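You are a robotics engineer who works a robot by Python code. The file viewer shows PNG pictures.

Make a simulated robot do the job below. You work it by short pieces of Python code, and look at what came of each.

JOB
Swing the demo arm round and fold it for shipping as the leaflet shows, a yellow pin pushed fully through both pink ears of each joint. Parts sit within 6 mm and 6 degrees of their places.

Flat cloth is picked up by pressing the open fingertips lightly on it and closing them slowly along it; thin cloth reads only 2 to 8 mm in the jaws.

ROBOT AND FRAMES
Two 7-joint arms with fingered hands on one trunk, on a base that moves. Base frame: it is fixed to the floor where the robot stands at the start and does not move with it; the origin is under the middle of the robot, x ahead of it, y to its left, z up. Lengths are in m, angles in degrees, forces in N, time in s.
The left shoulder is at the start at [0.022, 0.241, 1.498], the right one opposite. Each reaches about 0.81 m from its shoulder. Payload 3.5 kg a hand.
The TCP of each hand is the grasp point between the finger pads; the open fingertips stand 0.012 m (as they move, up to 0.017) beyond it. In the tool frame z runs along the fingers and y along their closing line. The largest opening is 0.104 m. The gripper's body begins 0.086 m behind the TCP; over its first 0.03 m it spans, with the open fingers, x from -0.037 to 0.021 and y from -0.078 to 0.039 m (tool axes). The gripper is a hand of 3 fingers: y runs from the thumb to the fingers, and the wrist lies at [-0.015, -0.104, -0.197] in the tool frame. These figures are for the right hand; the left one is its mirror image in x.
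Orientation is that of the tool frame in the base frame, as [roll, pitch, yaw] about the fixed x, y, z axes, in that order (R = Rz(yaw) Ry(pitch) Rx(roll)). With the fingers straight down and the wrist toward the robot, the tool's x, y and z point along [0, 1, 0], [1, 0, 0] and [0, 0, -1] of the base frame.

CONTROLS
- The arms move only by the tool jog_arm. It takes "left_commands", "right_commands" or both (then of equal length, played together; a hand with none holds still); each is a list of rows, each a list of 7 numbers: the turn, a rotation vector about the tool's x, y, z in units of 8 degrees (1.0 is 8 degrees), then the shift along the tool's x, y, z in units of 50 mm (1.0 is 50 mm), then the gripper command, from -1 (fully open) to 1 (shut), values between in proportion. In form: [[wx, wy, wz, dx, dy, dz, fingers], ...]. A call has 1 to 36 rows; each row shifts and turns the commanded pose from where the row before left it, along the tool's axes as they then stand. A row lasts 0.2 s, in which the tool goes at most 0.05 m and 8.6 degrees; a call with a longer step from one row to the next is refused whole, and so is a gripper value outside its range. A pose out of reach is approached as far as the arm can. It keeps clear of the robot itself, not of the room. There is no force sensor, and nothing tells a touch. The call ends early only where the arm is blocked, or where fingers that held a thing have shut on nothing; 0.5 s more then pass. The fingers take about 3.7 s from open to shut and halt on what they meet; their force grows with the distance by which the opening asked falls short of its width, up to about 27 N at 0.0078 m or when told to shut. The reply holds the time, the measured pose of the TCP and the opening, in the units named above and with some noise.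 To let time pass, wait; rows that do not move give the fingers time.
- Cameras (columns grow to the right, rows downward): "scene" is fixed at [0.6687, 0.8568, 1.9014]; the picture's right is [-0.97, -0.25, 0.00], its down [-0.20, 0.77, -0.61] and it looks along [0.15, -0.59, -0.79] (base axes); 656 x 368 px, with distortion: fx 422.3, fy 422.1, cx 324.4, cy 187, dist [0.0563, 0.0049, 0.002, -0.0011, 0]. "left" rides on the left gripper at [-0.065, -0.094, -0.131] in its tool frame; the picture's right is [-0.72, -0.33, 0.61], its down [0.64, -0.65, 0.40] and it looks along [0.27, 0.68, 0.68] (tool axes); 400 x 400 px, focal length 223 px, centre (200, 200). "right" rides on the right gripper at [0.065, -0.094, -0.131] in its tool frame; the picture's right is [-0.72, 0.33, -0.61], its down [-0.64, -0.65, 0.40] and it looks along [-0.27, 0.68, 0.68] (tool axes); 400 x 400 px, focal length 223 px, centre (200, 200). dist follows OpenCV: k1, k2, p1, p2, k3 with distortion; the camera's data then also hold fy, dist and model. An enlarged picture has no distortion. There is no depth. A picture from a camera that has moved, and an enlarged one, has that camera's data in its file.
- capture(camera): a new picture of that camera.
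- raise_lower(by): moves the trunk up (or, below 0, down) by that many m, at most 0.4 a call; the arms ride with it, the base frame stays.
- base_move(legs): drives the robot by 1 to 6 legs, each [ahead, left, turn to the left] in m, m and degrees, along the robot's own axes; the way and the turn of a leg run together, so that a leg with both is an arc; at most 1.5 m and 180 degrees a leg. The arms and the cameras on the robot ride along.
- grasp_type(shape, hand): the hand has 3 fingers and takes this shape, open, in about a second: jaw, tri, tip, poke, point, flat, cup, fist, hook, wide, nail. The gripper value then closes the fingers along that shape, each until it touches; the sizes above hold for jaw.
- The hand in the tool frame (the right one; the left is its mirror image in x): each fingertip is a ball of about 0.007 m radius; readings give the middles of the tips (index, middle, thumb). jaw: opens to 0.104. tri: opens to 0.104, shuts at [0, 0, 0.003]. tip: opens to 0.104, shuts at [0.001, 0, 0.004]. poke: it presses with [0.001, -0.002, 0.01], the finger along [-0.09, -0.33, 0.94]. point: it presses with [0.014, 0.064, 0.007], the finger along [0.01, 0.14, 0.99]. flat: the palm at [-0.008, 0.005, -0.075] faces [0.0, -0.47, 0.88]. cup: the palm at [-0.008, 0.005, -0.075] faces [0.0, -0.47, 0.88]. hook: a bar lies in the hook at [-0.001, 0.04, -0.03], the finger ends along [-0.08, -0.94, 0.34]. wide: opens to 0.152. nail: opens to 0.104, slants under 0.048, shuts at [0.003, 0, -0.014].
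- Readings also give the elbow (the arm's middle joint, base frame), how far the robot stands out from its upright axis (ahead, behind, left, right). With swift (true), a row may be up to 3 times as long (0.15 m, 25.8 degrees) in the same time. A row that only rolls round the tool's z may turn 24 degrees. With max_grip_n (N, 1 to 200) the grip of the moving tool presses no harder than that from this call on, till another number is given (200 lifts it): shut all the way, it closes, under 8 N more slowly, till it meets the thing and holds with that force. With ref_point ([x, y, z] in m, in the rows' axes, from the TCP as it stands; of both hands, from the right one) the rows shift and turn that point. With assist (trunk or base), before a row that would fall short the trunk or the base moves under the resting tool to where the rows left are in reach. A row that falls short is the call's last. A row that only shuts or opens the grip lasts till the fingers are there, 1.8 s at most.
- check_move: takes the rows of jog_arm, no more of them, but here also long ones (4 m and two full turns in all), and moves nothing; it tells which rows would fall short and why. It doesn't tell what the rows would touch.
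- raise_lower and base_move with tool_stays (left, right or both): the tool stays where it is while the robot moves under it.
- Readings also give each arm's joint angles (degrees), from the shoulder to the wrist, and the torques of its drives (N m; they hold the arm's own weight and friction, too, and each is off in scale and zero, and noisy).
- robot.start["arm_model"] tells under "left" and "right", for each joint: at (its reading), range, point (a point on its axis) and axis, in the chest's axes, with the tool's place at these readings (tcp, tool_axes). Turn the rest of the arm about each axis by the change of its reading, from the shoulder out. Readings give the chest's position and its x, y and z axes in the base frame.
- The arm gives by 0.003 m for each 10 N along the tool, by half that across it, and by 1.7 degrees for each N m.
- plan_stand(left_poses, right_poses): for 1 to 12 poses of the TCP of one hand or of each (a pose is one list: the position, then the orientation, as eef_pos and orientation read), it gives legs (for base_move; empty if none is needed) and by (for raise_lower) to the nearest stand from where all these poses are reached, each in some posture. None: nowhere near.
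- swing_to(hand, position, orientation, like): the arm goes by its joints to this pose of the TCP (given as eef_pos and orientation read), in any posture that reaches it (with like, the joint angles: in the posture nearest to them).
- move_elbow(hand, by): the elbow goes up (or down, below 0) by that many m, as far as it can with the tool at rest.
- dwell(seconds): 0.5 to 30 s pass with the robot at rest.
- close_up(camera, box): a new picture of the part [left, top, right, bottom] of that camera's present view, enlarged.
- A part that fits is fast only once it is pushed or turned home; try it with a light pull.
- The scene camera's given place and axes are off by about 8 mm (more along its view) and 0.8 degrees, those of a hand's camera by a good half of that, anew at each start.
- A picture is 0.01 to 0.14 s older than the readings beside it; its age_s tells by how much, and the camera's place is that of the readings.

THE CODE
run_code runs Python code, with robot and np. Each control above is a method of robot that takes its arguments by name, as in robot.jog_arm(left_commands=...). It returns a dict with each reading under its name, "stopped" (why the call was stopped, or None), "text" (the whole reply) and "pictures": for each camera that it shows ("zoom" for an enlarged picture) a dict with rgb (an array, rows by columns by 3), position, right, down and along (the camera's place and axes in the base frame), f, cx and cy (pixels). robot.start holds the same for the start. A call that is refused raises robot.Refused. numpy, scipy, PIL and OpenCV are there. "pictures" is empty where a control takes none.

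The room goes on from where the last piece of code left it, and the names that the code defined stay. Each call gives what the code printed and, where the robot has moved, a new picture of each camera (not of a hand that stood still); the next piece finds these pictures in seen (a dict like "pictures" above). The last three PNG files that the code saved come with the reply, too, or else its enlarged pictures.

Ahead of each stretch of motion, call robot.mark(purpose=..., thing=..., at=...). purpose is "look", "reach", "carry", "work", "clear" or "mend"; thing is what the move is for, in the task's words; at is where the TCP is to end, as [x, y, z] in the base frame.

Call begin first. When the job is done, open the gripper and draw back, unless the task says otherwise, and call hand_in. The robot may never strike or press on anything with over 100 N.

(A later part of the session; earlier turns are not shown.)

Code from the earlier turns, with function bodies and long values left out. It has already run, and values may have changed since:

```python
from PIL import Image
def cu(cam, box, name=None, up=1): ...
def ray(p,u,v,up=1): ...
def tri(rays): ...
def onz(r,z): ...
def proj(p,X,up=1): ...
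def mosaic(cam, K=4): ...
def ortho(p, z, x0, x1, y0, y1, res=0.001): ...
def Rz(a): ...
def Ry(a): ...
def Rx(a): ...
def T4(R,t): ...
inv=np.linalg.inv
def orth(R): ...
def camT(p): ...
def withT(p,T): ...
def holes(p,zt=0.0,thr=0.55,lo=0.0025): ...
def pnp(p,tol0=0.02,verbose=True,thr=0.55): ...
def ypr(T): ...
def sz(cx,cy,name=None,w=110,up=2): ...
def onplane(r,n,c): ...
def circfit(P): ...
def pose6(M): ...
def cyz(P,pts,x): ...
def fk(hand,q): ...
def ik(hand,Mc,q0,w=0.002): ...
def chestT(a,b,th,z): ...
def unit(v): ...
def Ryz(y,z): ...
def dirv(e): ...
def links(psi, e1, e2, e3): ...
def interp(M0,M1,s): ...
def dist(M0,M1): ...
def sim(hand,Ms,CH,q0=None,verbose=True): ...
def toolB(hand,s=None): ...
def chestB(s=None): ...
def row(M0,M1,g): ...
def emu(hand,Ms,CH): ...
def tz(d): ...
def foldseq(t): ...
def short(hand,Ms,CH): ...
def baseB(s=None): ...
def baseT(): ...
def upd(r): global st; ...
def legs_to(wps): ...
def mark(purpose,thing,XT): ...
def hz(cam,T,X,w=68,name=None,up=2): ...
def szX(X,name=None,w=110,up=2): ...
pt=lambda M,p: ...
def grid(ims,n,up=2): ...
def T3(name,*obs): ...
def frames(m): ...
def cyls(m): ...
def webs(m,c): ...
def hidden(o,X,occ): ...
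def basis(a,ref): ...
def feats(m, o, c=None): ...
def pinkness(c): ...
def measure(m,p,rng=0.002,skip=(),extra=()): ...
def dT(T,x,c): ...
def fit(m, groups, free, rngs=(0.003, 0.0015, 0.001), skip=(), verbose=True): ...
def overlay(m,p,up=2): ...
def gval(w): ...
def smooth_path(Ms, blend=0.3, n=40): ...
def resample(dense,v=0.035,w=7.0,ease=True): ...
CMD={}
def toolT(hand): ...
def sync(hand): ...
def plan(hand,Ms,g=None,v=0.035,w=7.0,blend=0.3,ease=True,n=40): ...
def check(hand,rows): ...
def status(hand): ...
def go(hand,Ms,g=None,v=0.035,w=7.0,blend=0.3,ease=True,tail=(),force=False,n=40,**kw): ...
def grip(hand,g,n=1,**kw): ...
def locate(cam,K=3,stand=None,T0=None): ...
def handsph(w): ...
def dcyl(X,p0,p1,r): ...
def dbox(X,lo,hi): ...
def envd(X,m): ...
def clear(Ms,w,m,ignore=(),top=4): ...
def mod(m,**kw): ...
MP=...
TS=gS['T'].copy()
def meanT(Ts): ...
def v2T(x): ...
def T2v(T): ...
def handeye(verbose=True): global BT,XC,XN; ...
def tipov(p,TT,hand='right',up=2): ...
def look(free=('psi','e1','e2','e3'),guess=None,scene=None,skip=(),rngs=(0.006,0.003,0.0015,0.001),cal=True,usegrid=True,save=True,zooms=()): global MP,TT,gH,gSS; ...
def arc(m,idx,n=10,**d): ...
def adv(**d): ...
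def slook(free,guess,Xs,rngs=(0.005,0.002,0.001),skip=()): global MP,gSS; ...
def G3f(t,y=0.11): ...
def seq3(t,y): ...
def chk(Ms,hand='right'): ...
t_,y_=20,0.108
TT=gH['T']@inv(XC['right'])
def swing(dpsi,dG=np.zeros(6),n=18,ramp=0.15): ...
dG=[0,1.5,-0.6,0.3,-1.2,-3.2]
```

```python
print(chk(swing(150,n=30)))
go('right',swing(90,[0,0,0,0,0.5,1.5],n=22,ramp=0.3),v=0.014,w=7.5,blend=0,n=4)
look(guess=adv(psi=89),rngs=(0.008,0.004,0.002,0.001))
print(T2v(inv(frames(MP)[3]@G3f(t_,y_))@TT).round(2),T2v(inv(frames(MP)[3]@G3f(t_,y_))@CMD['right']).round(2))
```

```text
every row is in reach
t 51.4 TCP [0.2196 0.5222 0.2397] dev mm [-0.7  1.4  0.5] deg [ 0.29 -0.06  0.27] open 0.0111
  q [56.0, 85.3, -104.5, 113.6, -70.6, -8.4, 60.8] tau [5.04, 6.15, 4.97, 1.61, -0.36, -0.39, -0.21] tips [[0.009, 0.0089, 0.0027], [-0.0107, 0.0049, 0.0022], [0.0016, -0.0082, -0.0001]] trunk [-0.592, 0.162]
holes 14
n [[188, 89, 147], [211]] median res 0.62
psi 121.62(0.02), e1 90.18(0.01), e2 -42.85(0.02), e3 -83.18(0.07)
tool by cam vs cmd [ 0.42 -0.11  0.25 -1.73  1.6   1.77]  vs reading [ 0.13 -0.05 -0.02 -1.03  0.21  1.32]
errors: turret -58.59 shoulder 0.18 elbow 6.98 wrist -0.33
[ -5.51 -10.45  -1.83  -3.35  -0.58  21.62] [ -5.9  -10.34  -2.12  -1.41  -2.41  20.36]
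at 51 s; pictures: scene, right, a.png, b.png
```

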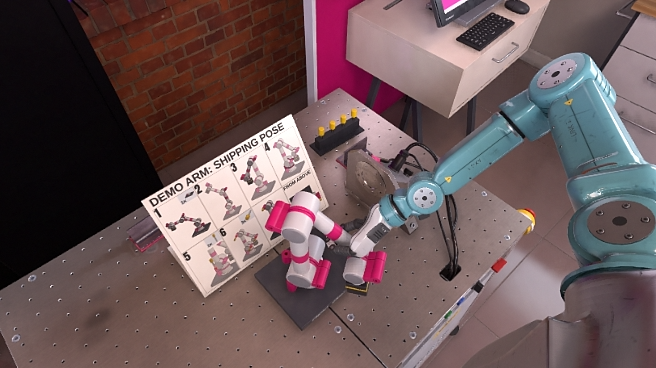

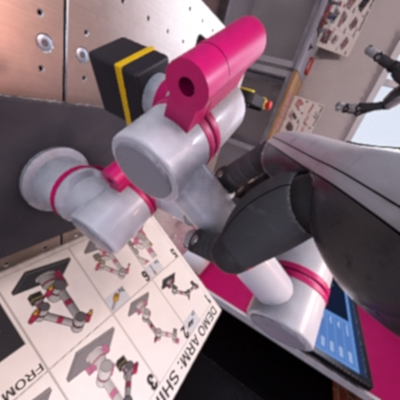

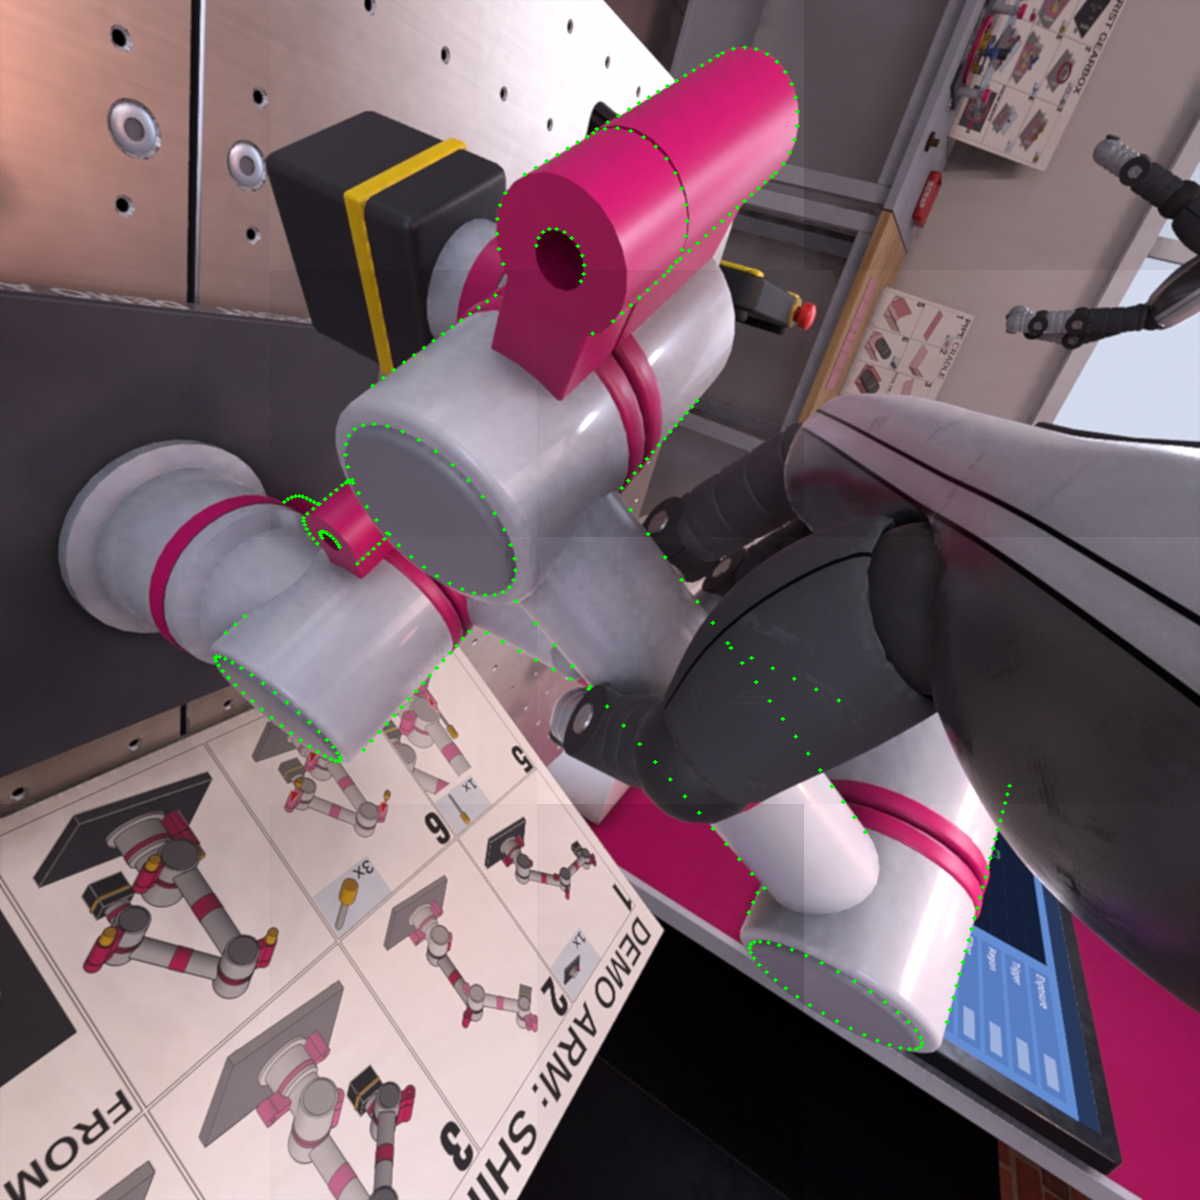

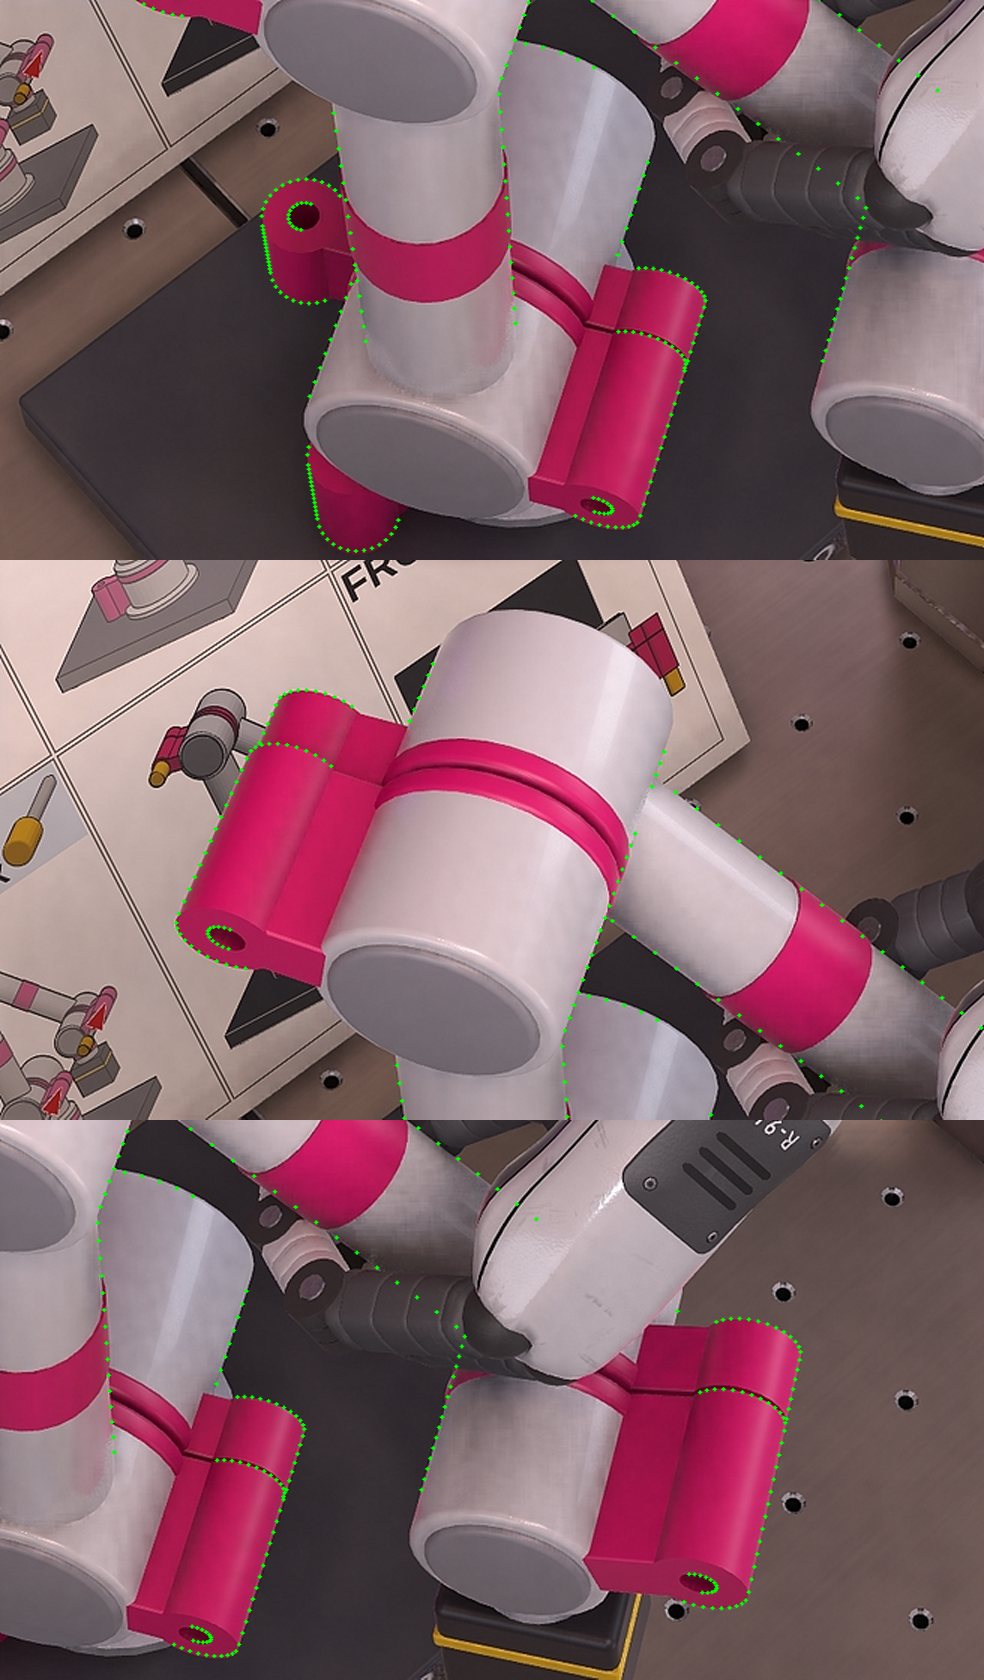

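```python
CMD['right']=CMD['right']@v2T([0.1,0,0.1,-1.4,0.3,1.2])
g=frames(MP)[3]@G3f(20,0.11)@tz(-0.004)
mark('mend','demo arm: refold the elbow',g)
print(chk([g]+[frames(mod(MP,e2=-53))[3]@G3f(20,0.11)]+[frames(mod(MP,e2=-50,psi=p))[3]@G3f(20,0.11)@tz(-0.012) for p in (140,160,175,184)]))
grip('right',gval(0.044))
go('right',[g],v=0.012,w=5)
look()
print(T2v(inv(frames(MP)[3]@G3f(20,0.11))@TT).round(2))
```

```text
every row is in reach
t 52.9 TCP [0.219  0.522  0.2406] dev mm [ 0.4  0.9 -1.8] deg [-0.04 -0.14 -0.32] open 0.0437
  q [56.1, 85.7, -104.3, 113.9, -71.1, -7.8, 60.8] tau [4.41, 5.61, 4.56, 1.39, -0.01, -0.53, 0.03] tips [[0.0071, 0.0284, 0.0038], [-0.0107, 0.0288, 0.0042], [0.0001, -0.0299, 0.0032]] trunk [-0.592, 0.162]
t 54.2 TCP [0.1954 0.5203 0.2542] dev mm [ 1.8  0.7 -3. ] deg [ 0.04 -0.15 -0.25] open 0.0444
  q [80.8, 87.7, -124.4, 124.0, 11.1, -17.2, -10.6] tau [4.84, 1.95, 4.78, 1.86, -0.05, 0.22, 0.0] tips [[0.0058, 0.0291, 0.0038], [-0.0107, 0.0288, 0.0042], [0.0001, -0.0299, 0.0032]] trunk [-0.592, 0.162]
holes 27
n [[190, 90, 147], [169]] median res 0.55
psi 122.08(0.01), e1 90.16(0.01), e2 -42.84(0.02), e3 -82.92(0.06)
tool by cam vs cmd [ 0.06 -0.14 -0.23  0.07  0.16 -2.5 ]  vs reading [ 0.02  0.01  0.01 -1.77 -0.59  0.52]
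errors: turret -58.13 shoulder 0.16 elbow 7.00 wrist -0.08
[ 0.37 -0.03  0.08 -0.05  0.83 -6.62]
at 54 s; pictures: scene, right, a.png, b.png
```

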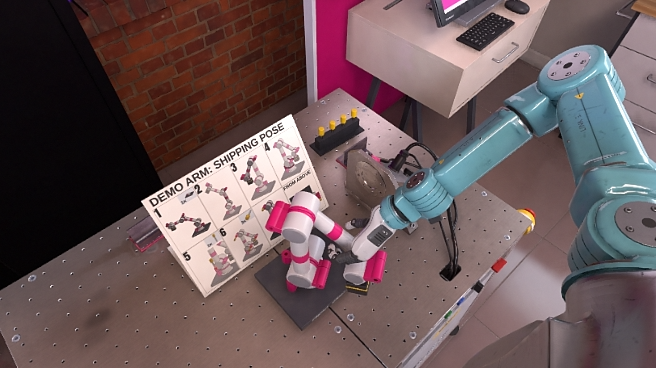

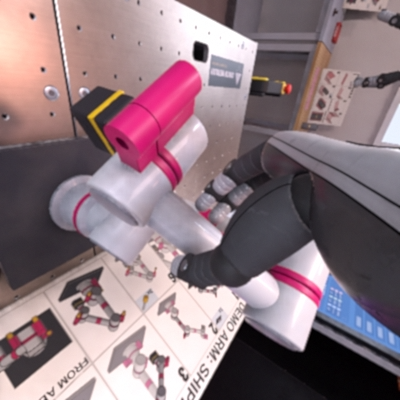

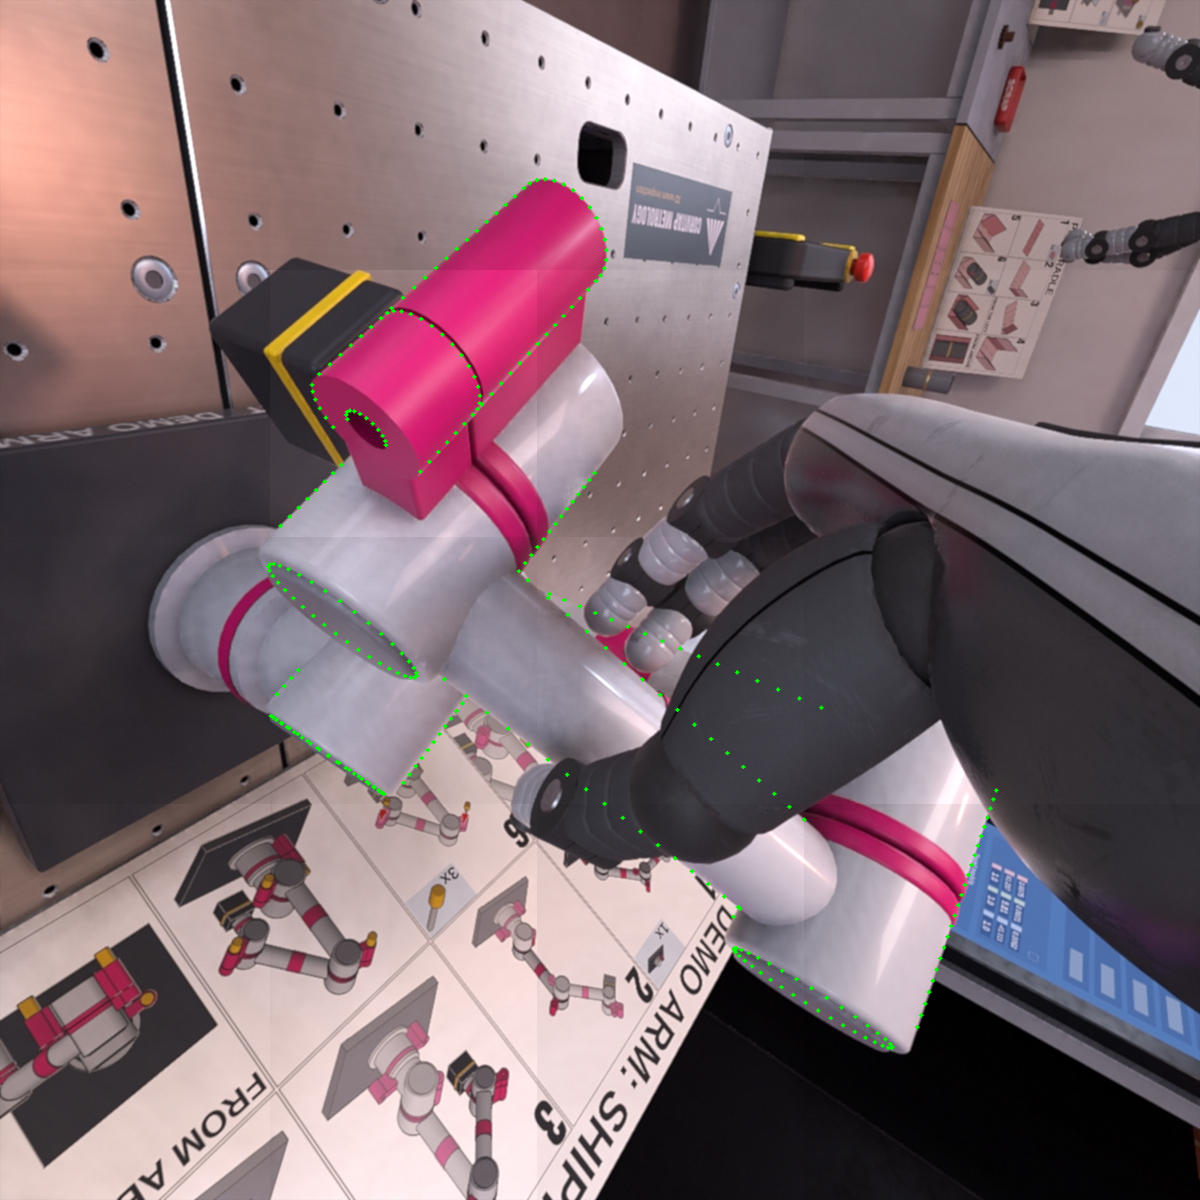

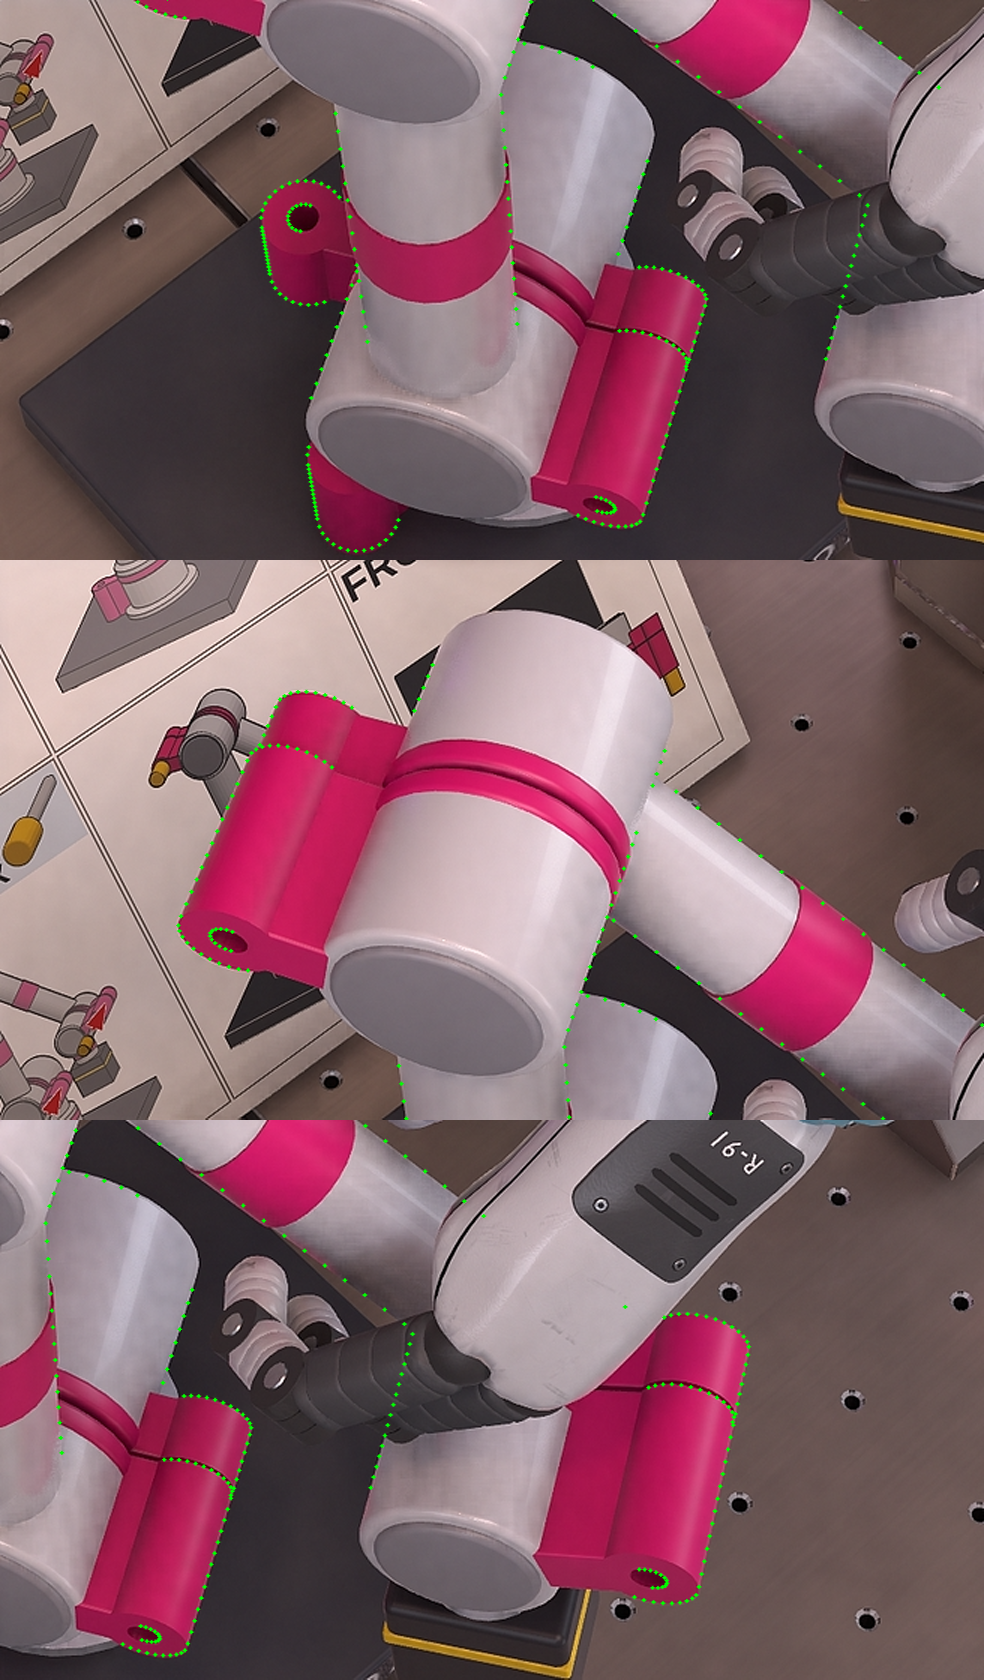

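```python
CMD['right']=TT.copy()
g=frames(MP)[3]@G3f(20,0.11)@tz(-0.0042)
go('right',[g],v=0.01,tail=[1])
go('right',arc(MP,3,n=4,e2=-7.5),v=0.005,w=3,blend=0,n=4)
look(guess=adv(e2=-4.5,e3=-4.5),rngs=(0.008,0.004,0.002,0.001),save=False)
Image.fromarray(np.vstack([overlay(MP,p,1.5) for p in gSS['pics']])).save('b.png')
print(T2v(inv(frames(MP)[3]@G3f(20,0.11))@TT).round(2))
```

```text
t 55.8 TCP [0.2004 0.5193 0.2532] dev mm [-0.3 -0.7  1.3] deg [-0.49 -0.08 -0.07] open 0.0255
  q [80.9, 87.4, -124.5, 122.9, 12.5, -15.7, -11.9] tau [4.86, 1.58, 4.58, 2.01, -0.06, 0.31, 0.04] tips [[0.0053, 0.0189, 0.0039], [-0.011, 0.0202, 0.0047], [-0.0006, -0.0208, 0.0034]] trunk [-0.592, 0.162]
t 57.2 TCP [0.2071 0.5252 0.244 ] dev mm [-0.2  0.  -0.7] deg [-0.02  0.22 -0.1 ] open 0.0245
  q [67.2, 85.1, -116.7, 120.3, -32.0, -18.0, 27.6] tau [4.48, 2.75, 4.08, 1.0, -0.01, -0.07, 0.04] tips [[0.0059, 0.0191, 0.0041], [-0.0111, 0.0188, 0.0037], [-0.0006, -0.0208, 0.0034]] trunk [-0.592, 0.162]
holes 19
n [[194, 91, 146], [170]] median res 0.65
psi 122.08(0.02), e1 90.14(0.01), e2 -49.28(0.02), e3 -89.38(0.07)
tool by cam vs cmd [ 0.23  0.35 -0.07  0.18 -0.12 -0.85]  vs reading [ 0.25  0.13  0.03  0.33 -0.14 -0.12]
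errors: turret -58.13 shoulder 0.14 elbow 0.58 wrist -0.10
[ 0.23 -0.65  0.3   0.21  0.59 -3.08]
at 57 s; pictures: scene, right, b.png
```

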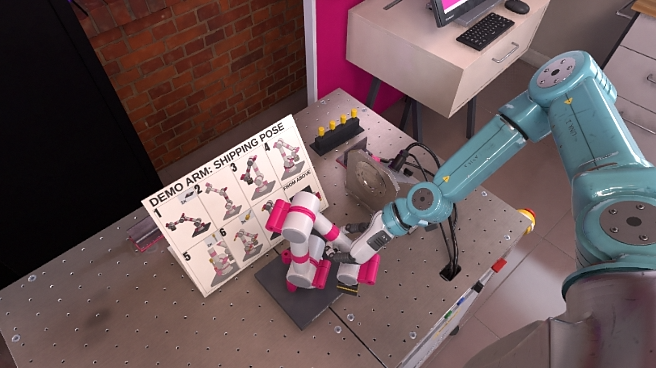

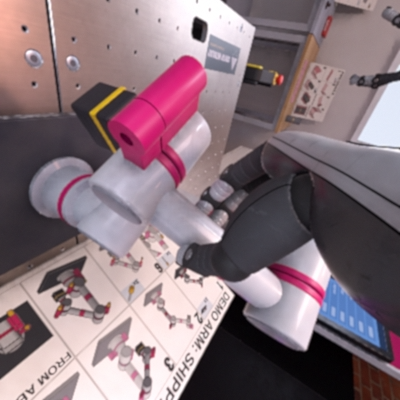

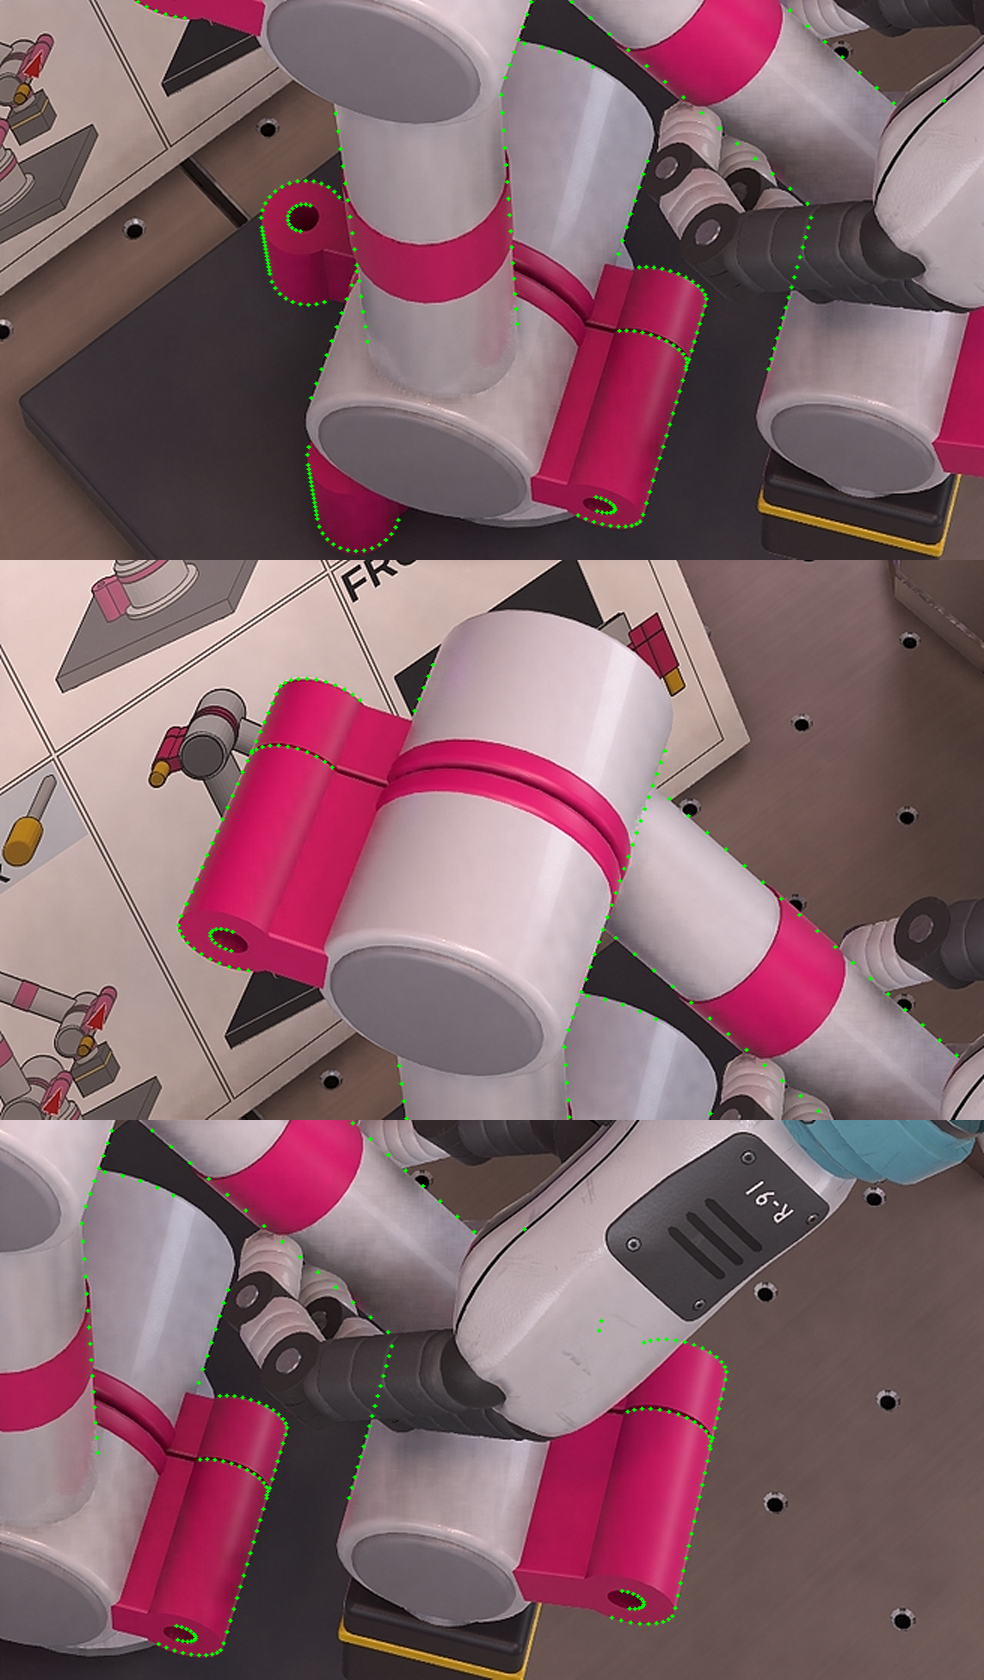

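```python
go('right',arc(MP,3,n=1,e2=-0.58),v=0.005,w=3,blend=0,n=4)
grip('right',gval(0.044))
look(guess=adv(e2=-0.5,e3=-0.5),save=False)
Image.fromarray(overlay(MP,gSS['pics'][1])).save('a.png')
GP=G3f(20,0.114)@T4(np.eye(3),[0,-0.007,-0.0105])
print(chk([frames(mod(MP,psi=p))[3]@GP for p in np.arange(122,187,4)]))
```

```text
t 57.7 TCP [0.2071 0.5257 0.2433] dev mm [ 0.2  0.3 -1.3] deg [-0.3  -0.1  -0.05] open 0.0239
  q [65.6, 85.0, -115.7, 119.9, -37.1, -18.1, 31.9] tau [3.74, 3.13, 3.89, 1.05, -0.09, -0.24, 0.11] tips [[0.0059, 0.0191, 0.0041], [-0.0111, 0.0188, 0.0037], [-0.0006, -0.0208, 0.0034]] trunk [-0.592, 0.162]
t 59.0 TCP [0.2075 0.525  0.2423] dev mm [ 1.  -0.2 -0.5] deg [-0.22 -0.08  0.01] open 0.0445
  q [65.6, 84.8, -115.7, 119.6, -37.1, -18.0, 32.0] tau [4.88, 3.62, 4.24, 1.88, -0.14, -0.22, 0.03] tips [[0.0066, 0.029, 0.0041], [-0.0115, 0.0285, 0.0047], [-0.0001, -0.0312, 0.0031]] trunk [-0.592, 0.162]
holes 23
n [[182, 95, 135], [175]] median res 0.65
psi 122.09(0.02), e1 90.14(0.01), e2 -49.90(0.02), e3 -90.04(0.07)
tool by cam vs cmd [-0.19  0.06  0.    0.26 -0.11  0.87]  vs reading [ 0.03  0.13 -0.01 -0.72  0.1   1.38]
errors: turret -58.12 shoulder 0.14 elbow -0.03 wrist -0.14
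every row is in reach
at 59 s; pictures: scene, right, a.png
```

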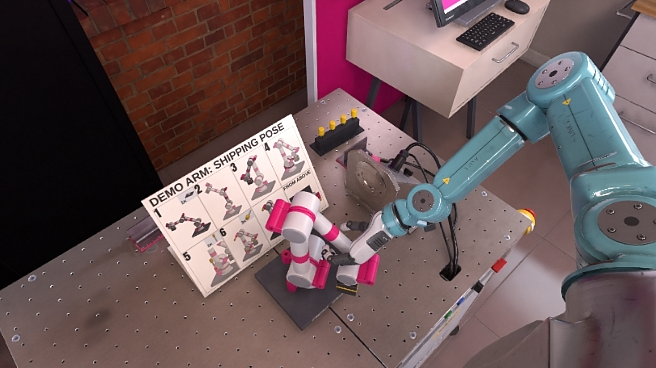

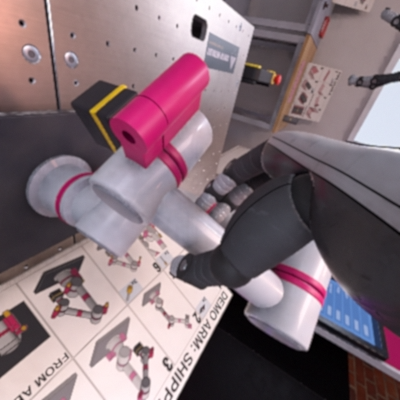

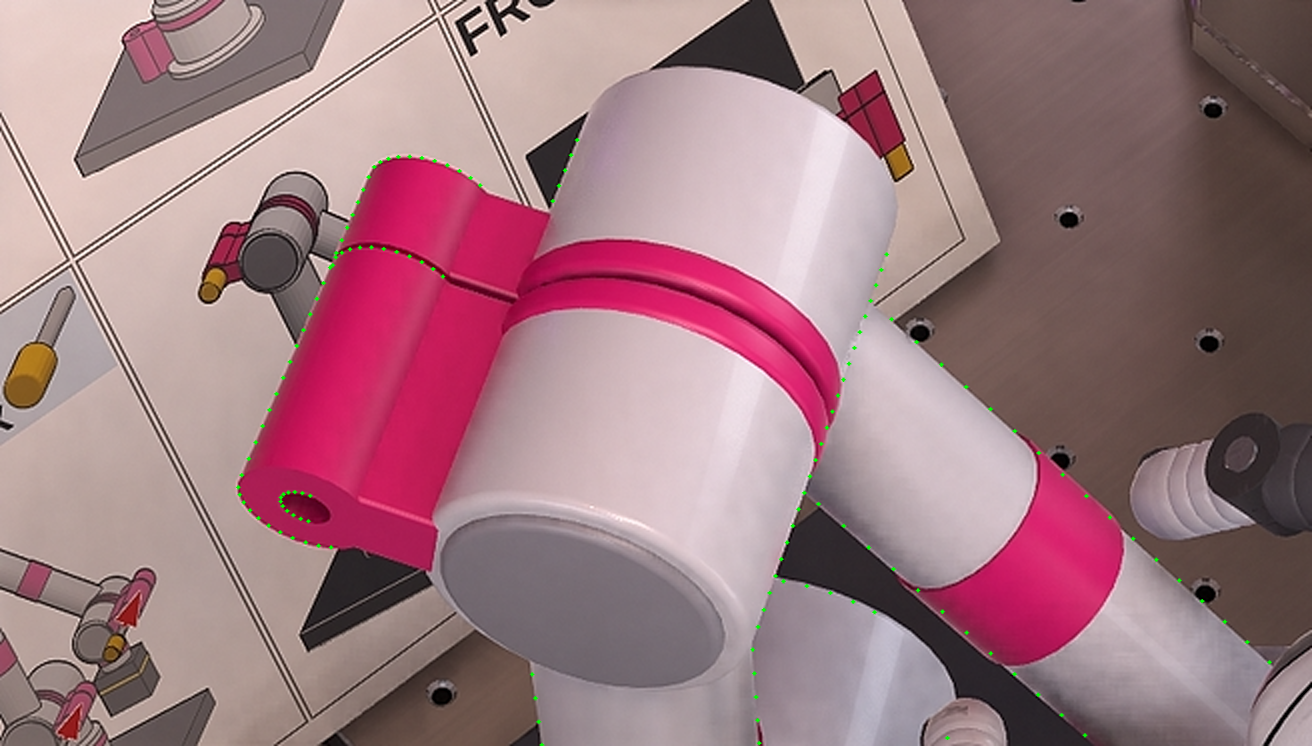

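```python
CMD['right']=TT.copy()
mark('work','demo arm: swing round (step 4)',frames(mod(MP,psi=182))[3]@GP)
go('right',[frames(mod(MP,psi=p))[3]@GP for p in np.arange(120,160.1,4)],v=0.01,w=6,blend=0,n=4)
look(guess=dict(psi=156),rngs=(0.008,0.004,0.002,0.001))
print(T2v(inv(frames(MP)[3]@GP)@TT).round(2))
```

```text
t 63.4 TCP [0.2368 0.4794 0.248 ] dev mm [-0.5  2.8 -3.1] deg [-0.48  0.44  0.05] open 0.0431
  q [-10.0, 74.5, -14.9, 87.7, -45.7, 53.0, 9.4] tau [6.0, 11.83, 6.62, -0.37, 0.25, -1.0, 0.02] tips [[0.0066, 0.029, 0.0041], [-0.0106, 0.0286, 0.005], [-0.0006, -0.0301, 0.0035]] trunk [-0.592, 0.162]
holes 16
n [[225, 80, 111], [174]] median res 0.62
psi 156.75(0.02), e1 90.14(0.01), e2 -49.93(0.02), e3 -90.09(0.08)
tool by cam vs cmd [-0.08  0.5   0.4   0.88  2.14 -2.89]  vs reading [ 0.4   0.06  0.36  1.4  -0.67  0.25]
errors: turret -23.46 shoulder 0.14 elbow -0.07 wrist -0.16
[-2.56 -0.18 -1.59  1.15 -2.51 -1.62]
at 63 s; pictures: scene, right, a.png, b.png
```

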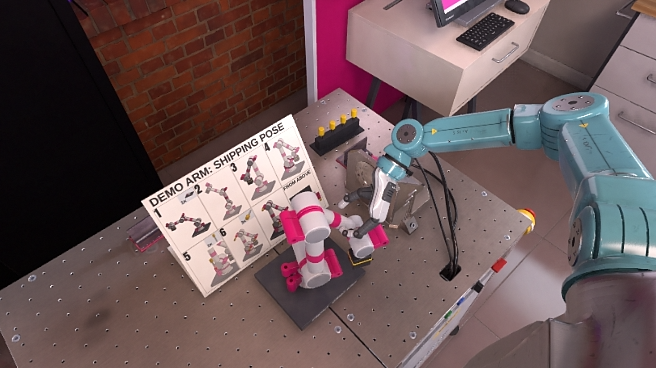

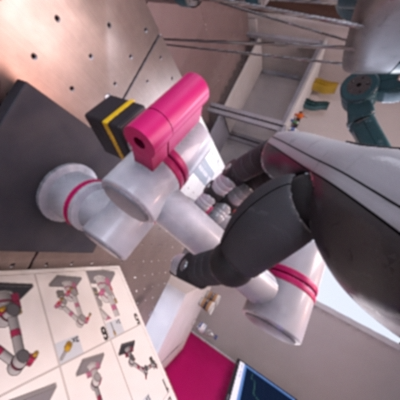

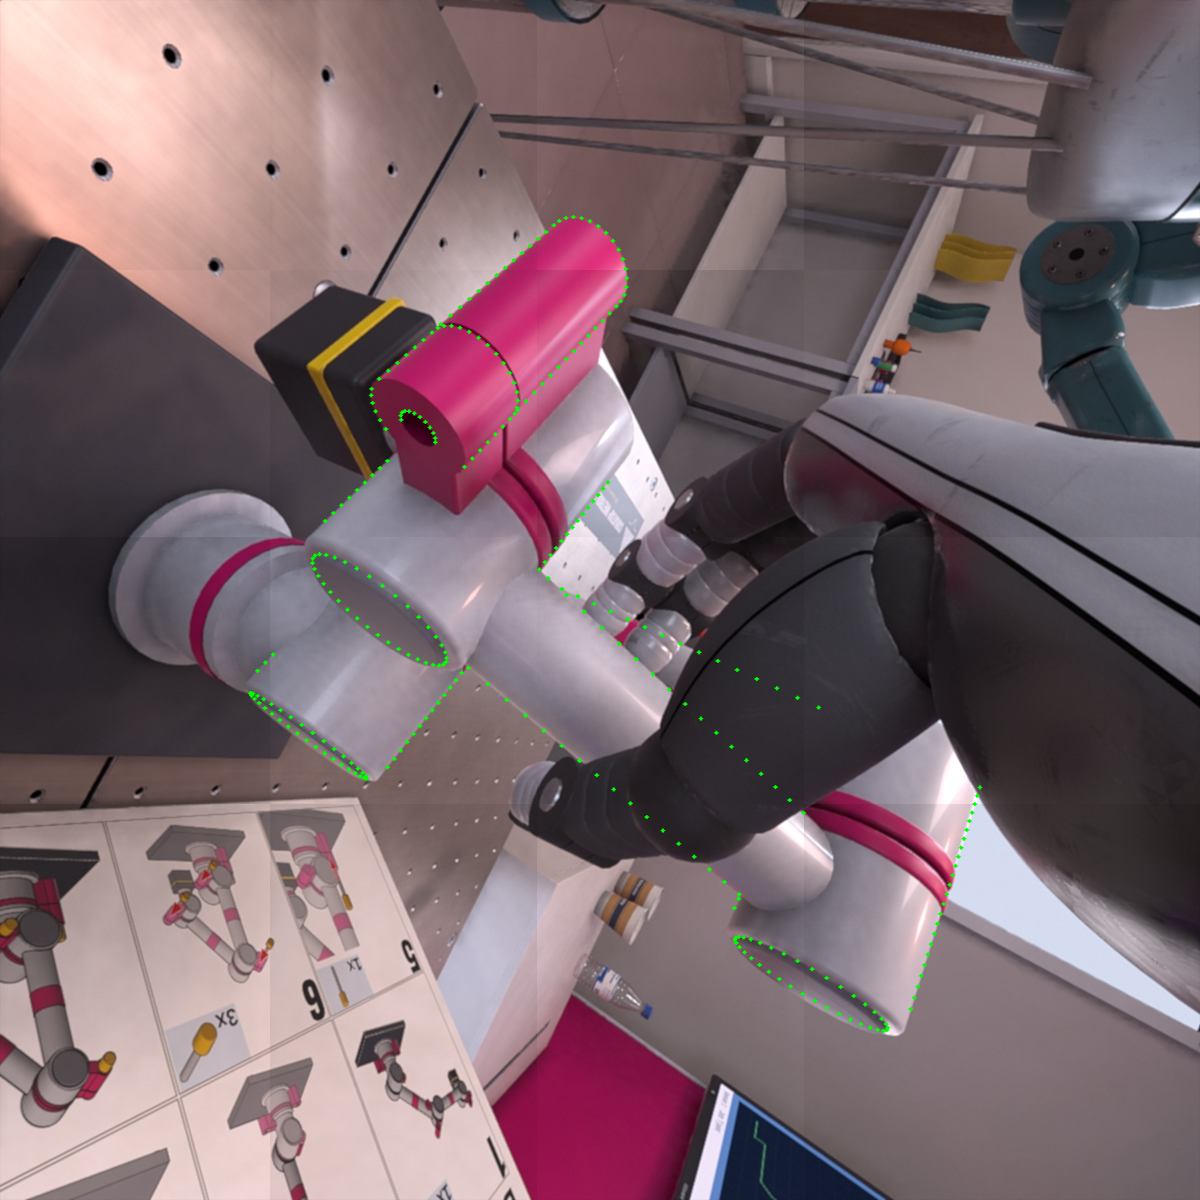

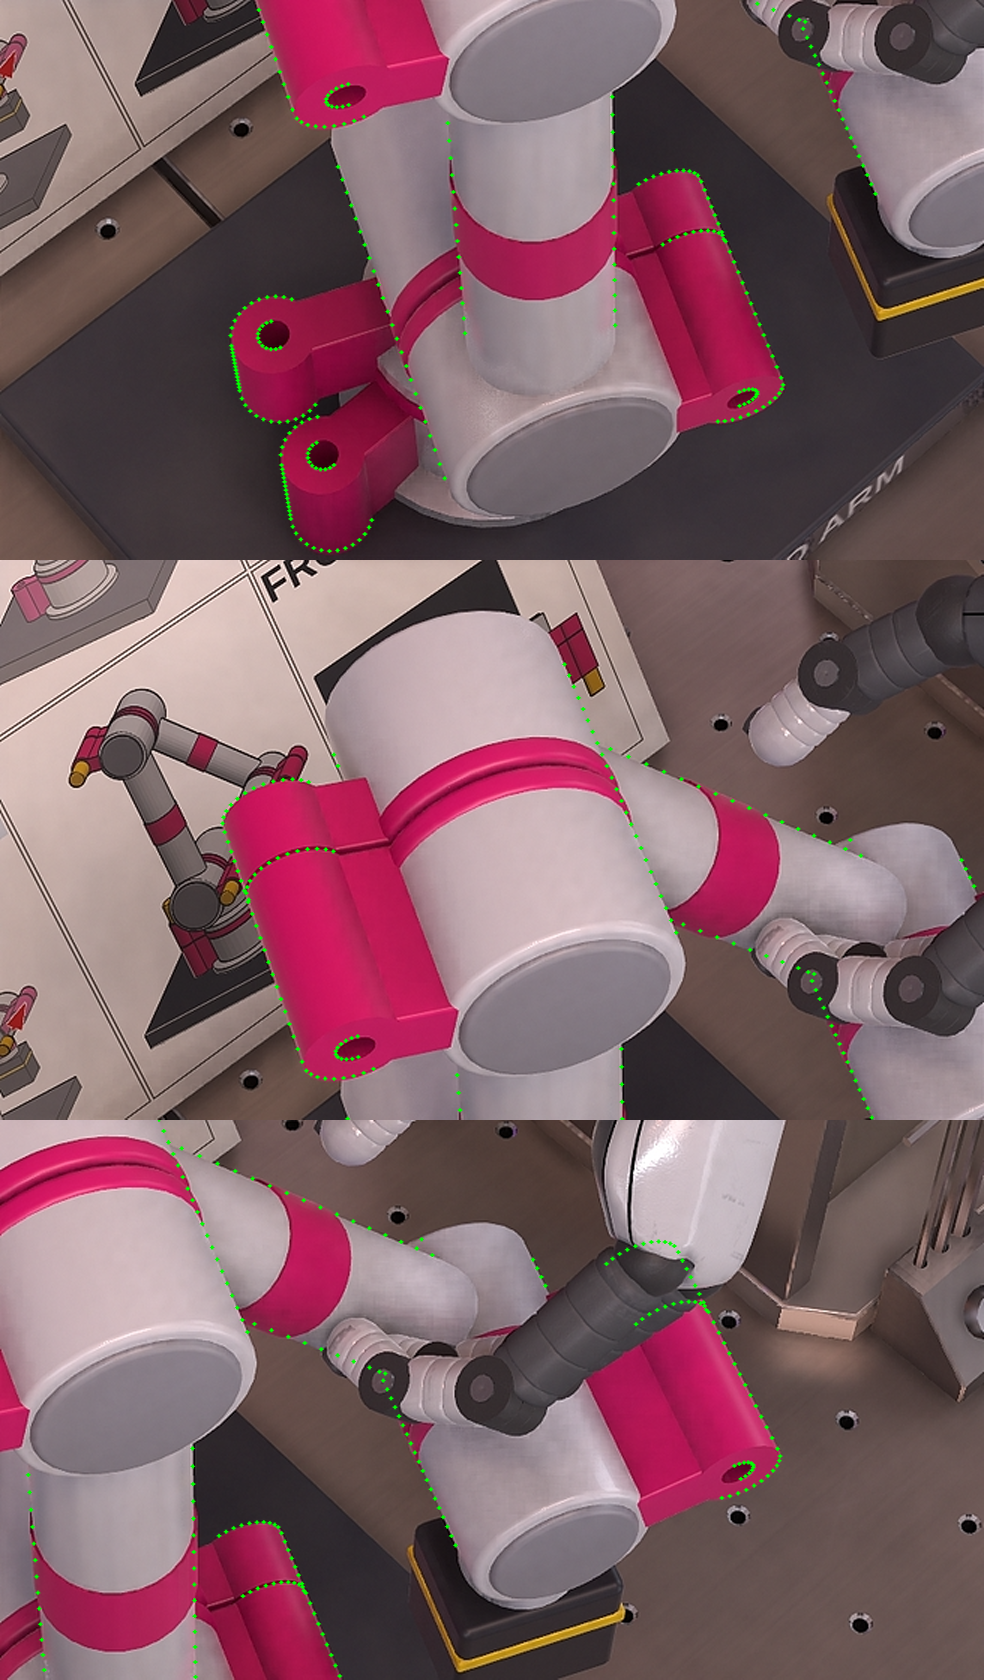

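```python
print(chk(swing(25,n=6)))
go('right',swing(20.5,[0,0,0,0,0,0.5],n=6,ramp=1),v=0.008,w=5,blend=0,n=4)
look(guess=adv(psi=20.3),rngs=(0.005,0.002,0.001),save=False)
Image.fromarray(np.vstack([overlay(MP,p,1.5) for p in gSS['pics']])).save('b.png')
print(T2v(inv(frames(MP)[3]@GP)@TT).round(2))
```

```text
every row is in reach
t 64.9 TCP [0.2654 0.47   0.245 ] dev mm [ 2.2  3.3 -2.3] deg [-0.4   0.17  0.21] open 0.0449
  q [22.9, 60.8, -27.3, 58.3, -61.4, 88.5, -3.7] tau [8.69, 10.7, 5.11, 0.85, 0.24, -0.91, 0.04] tips [[0.0066, 0.029, 0.0041], [-0.0115, 0.0298, 0.003], [-0.0006, -0.0301, 0.0035]] trunk [-0.592, 0.162]
holes 31
n [[180, 108, 131], [176]] median res 0.63
psi 176.74(0.01), e1 90.16(0.01), e2 -49.94(0.01), e3 -89.96(0.09)
tool by cam vs cmd [-0.3   0.02  0.38  1.39  2.27 -2.56]  vs reading [ 0.1  -0.15  0.18 -0.83 -1.03 -0.25]
errors: turret -3.47 shoulder 0.16 elbow -0.10 wrist -0.02
[-3.18 -0.75 -1.91  1.72 -3.1  -0.62]
at 65 s; pictures: scene, right, b.png
```

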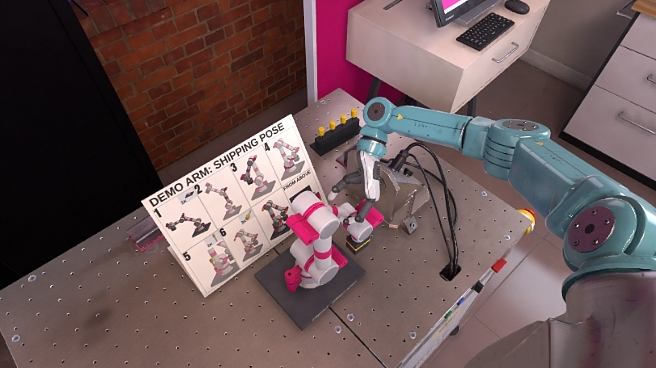

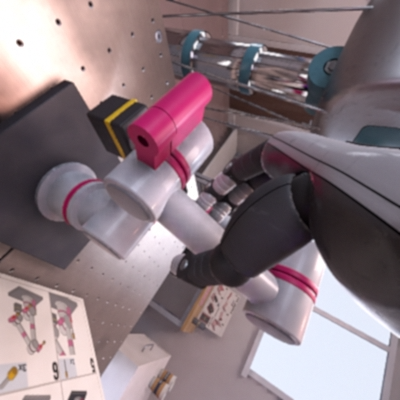

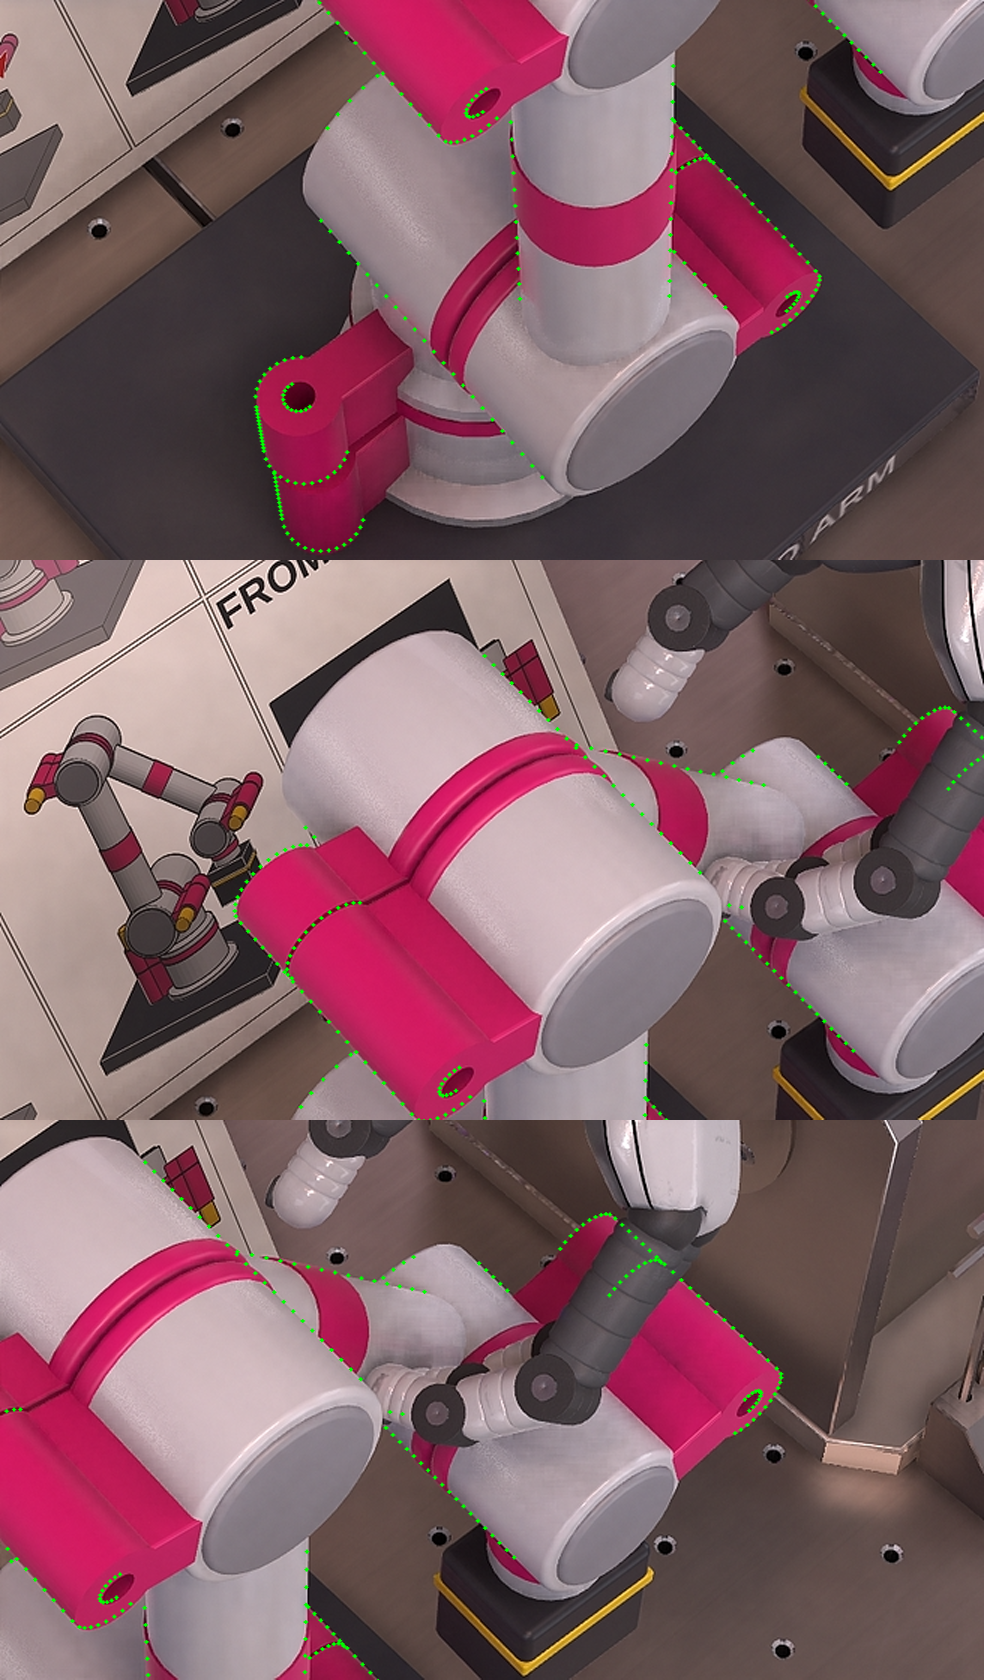

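```python
gOld=[dict(pics=gSS['pics'],T=TS.copy(),m=dict(MP))]
go('right',swing(3.3,n=3,ramp=1),v=0.003,w=2,blend=0,n=4)
look(free=('psi','psi0','e1','e2','e3','ax','ay'),guess=adv(psi=3.2),rngs=(0.003,0.0015,0.001),save=False,scene=[cyls(MP)['e0t'][1]+[0,-0.03,0.02],cyls(MP)['e2l'][1],cyls(MP)['e3l'][1]])
Image.fromarray(overlay(MP,gSS['pics'][0])).save('b.png')
```

```text
t 66.0 TCP [0.2689 0.4693 0.2453] dev mm [ 2.1  4.5 -3.1] deg [-0.22  0.39  0.2 ] open 0.0448
  q [28.3, 58.5, -29.5, 52.8, -64.5, 93.1, -6.7] tau [9.33, 10.02, 4.6, 0.83, 0.24, -0.98, -0.03] tips [[0.0066, 0.029, 0.0041], [-0.0111, 0.0297, 0.0043], [-0.0006, -0.0301, 0.0035]] trunk [-0.592, 0.162]
holes 35
n [[170, 145, 95], [176]] median res 0.43
psi 179.76(0.01), psi0 -0.01(0.11), e1 90.18(0.01), e2 -49.96(0.01), e3 -89.99(0.08), ax 274.62(0.02), ay 554.39(0.03)
tool by cam vs cmd [ 0.02  0.49  0.37  1.34  3.06 -2.82]  vs reading [ 0.25  0.1   0.17 -0.82 -1.4   0.32]
errors: turret -0.24 shoulder 0.18 elbow -0.14 wrist -0.03
at 66 s; pictures: scene, right, b.png
```

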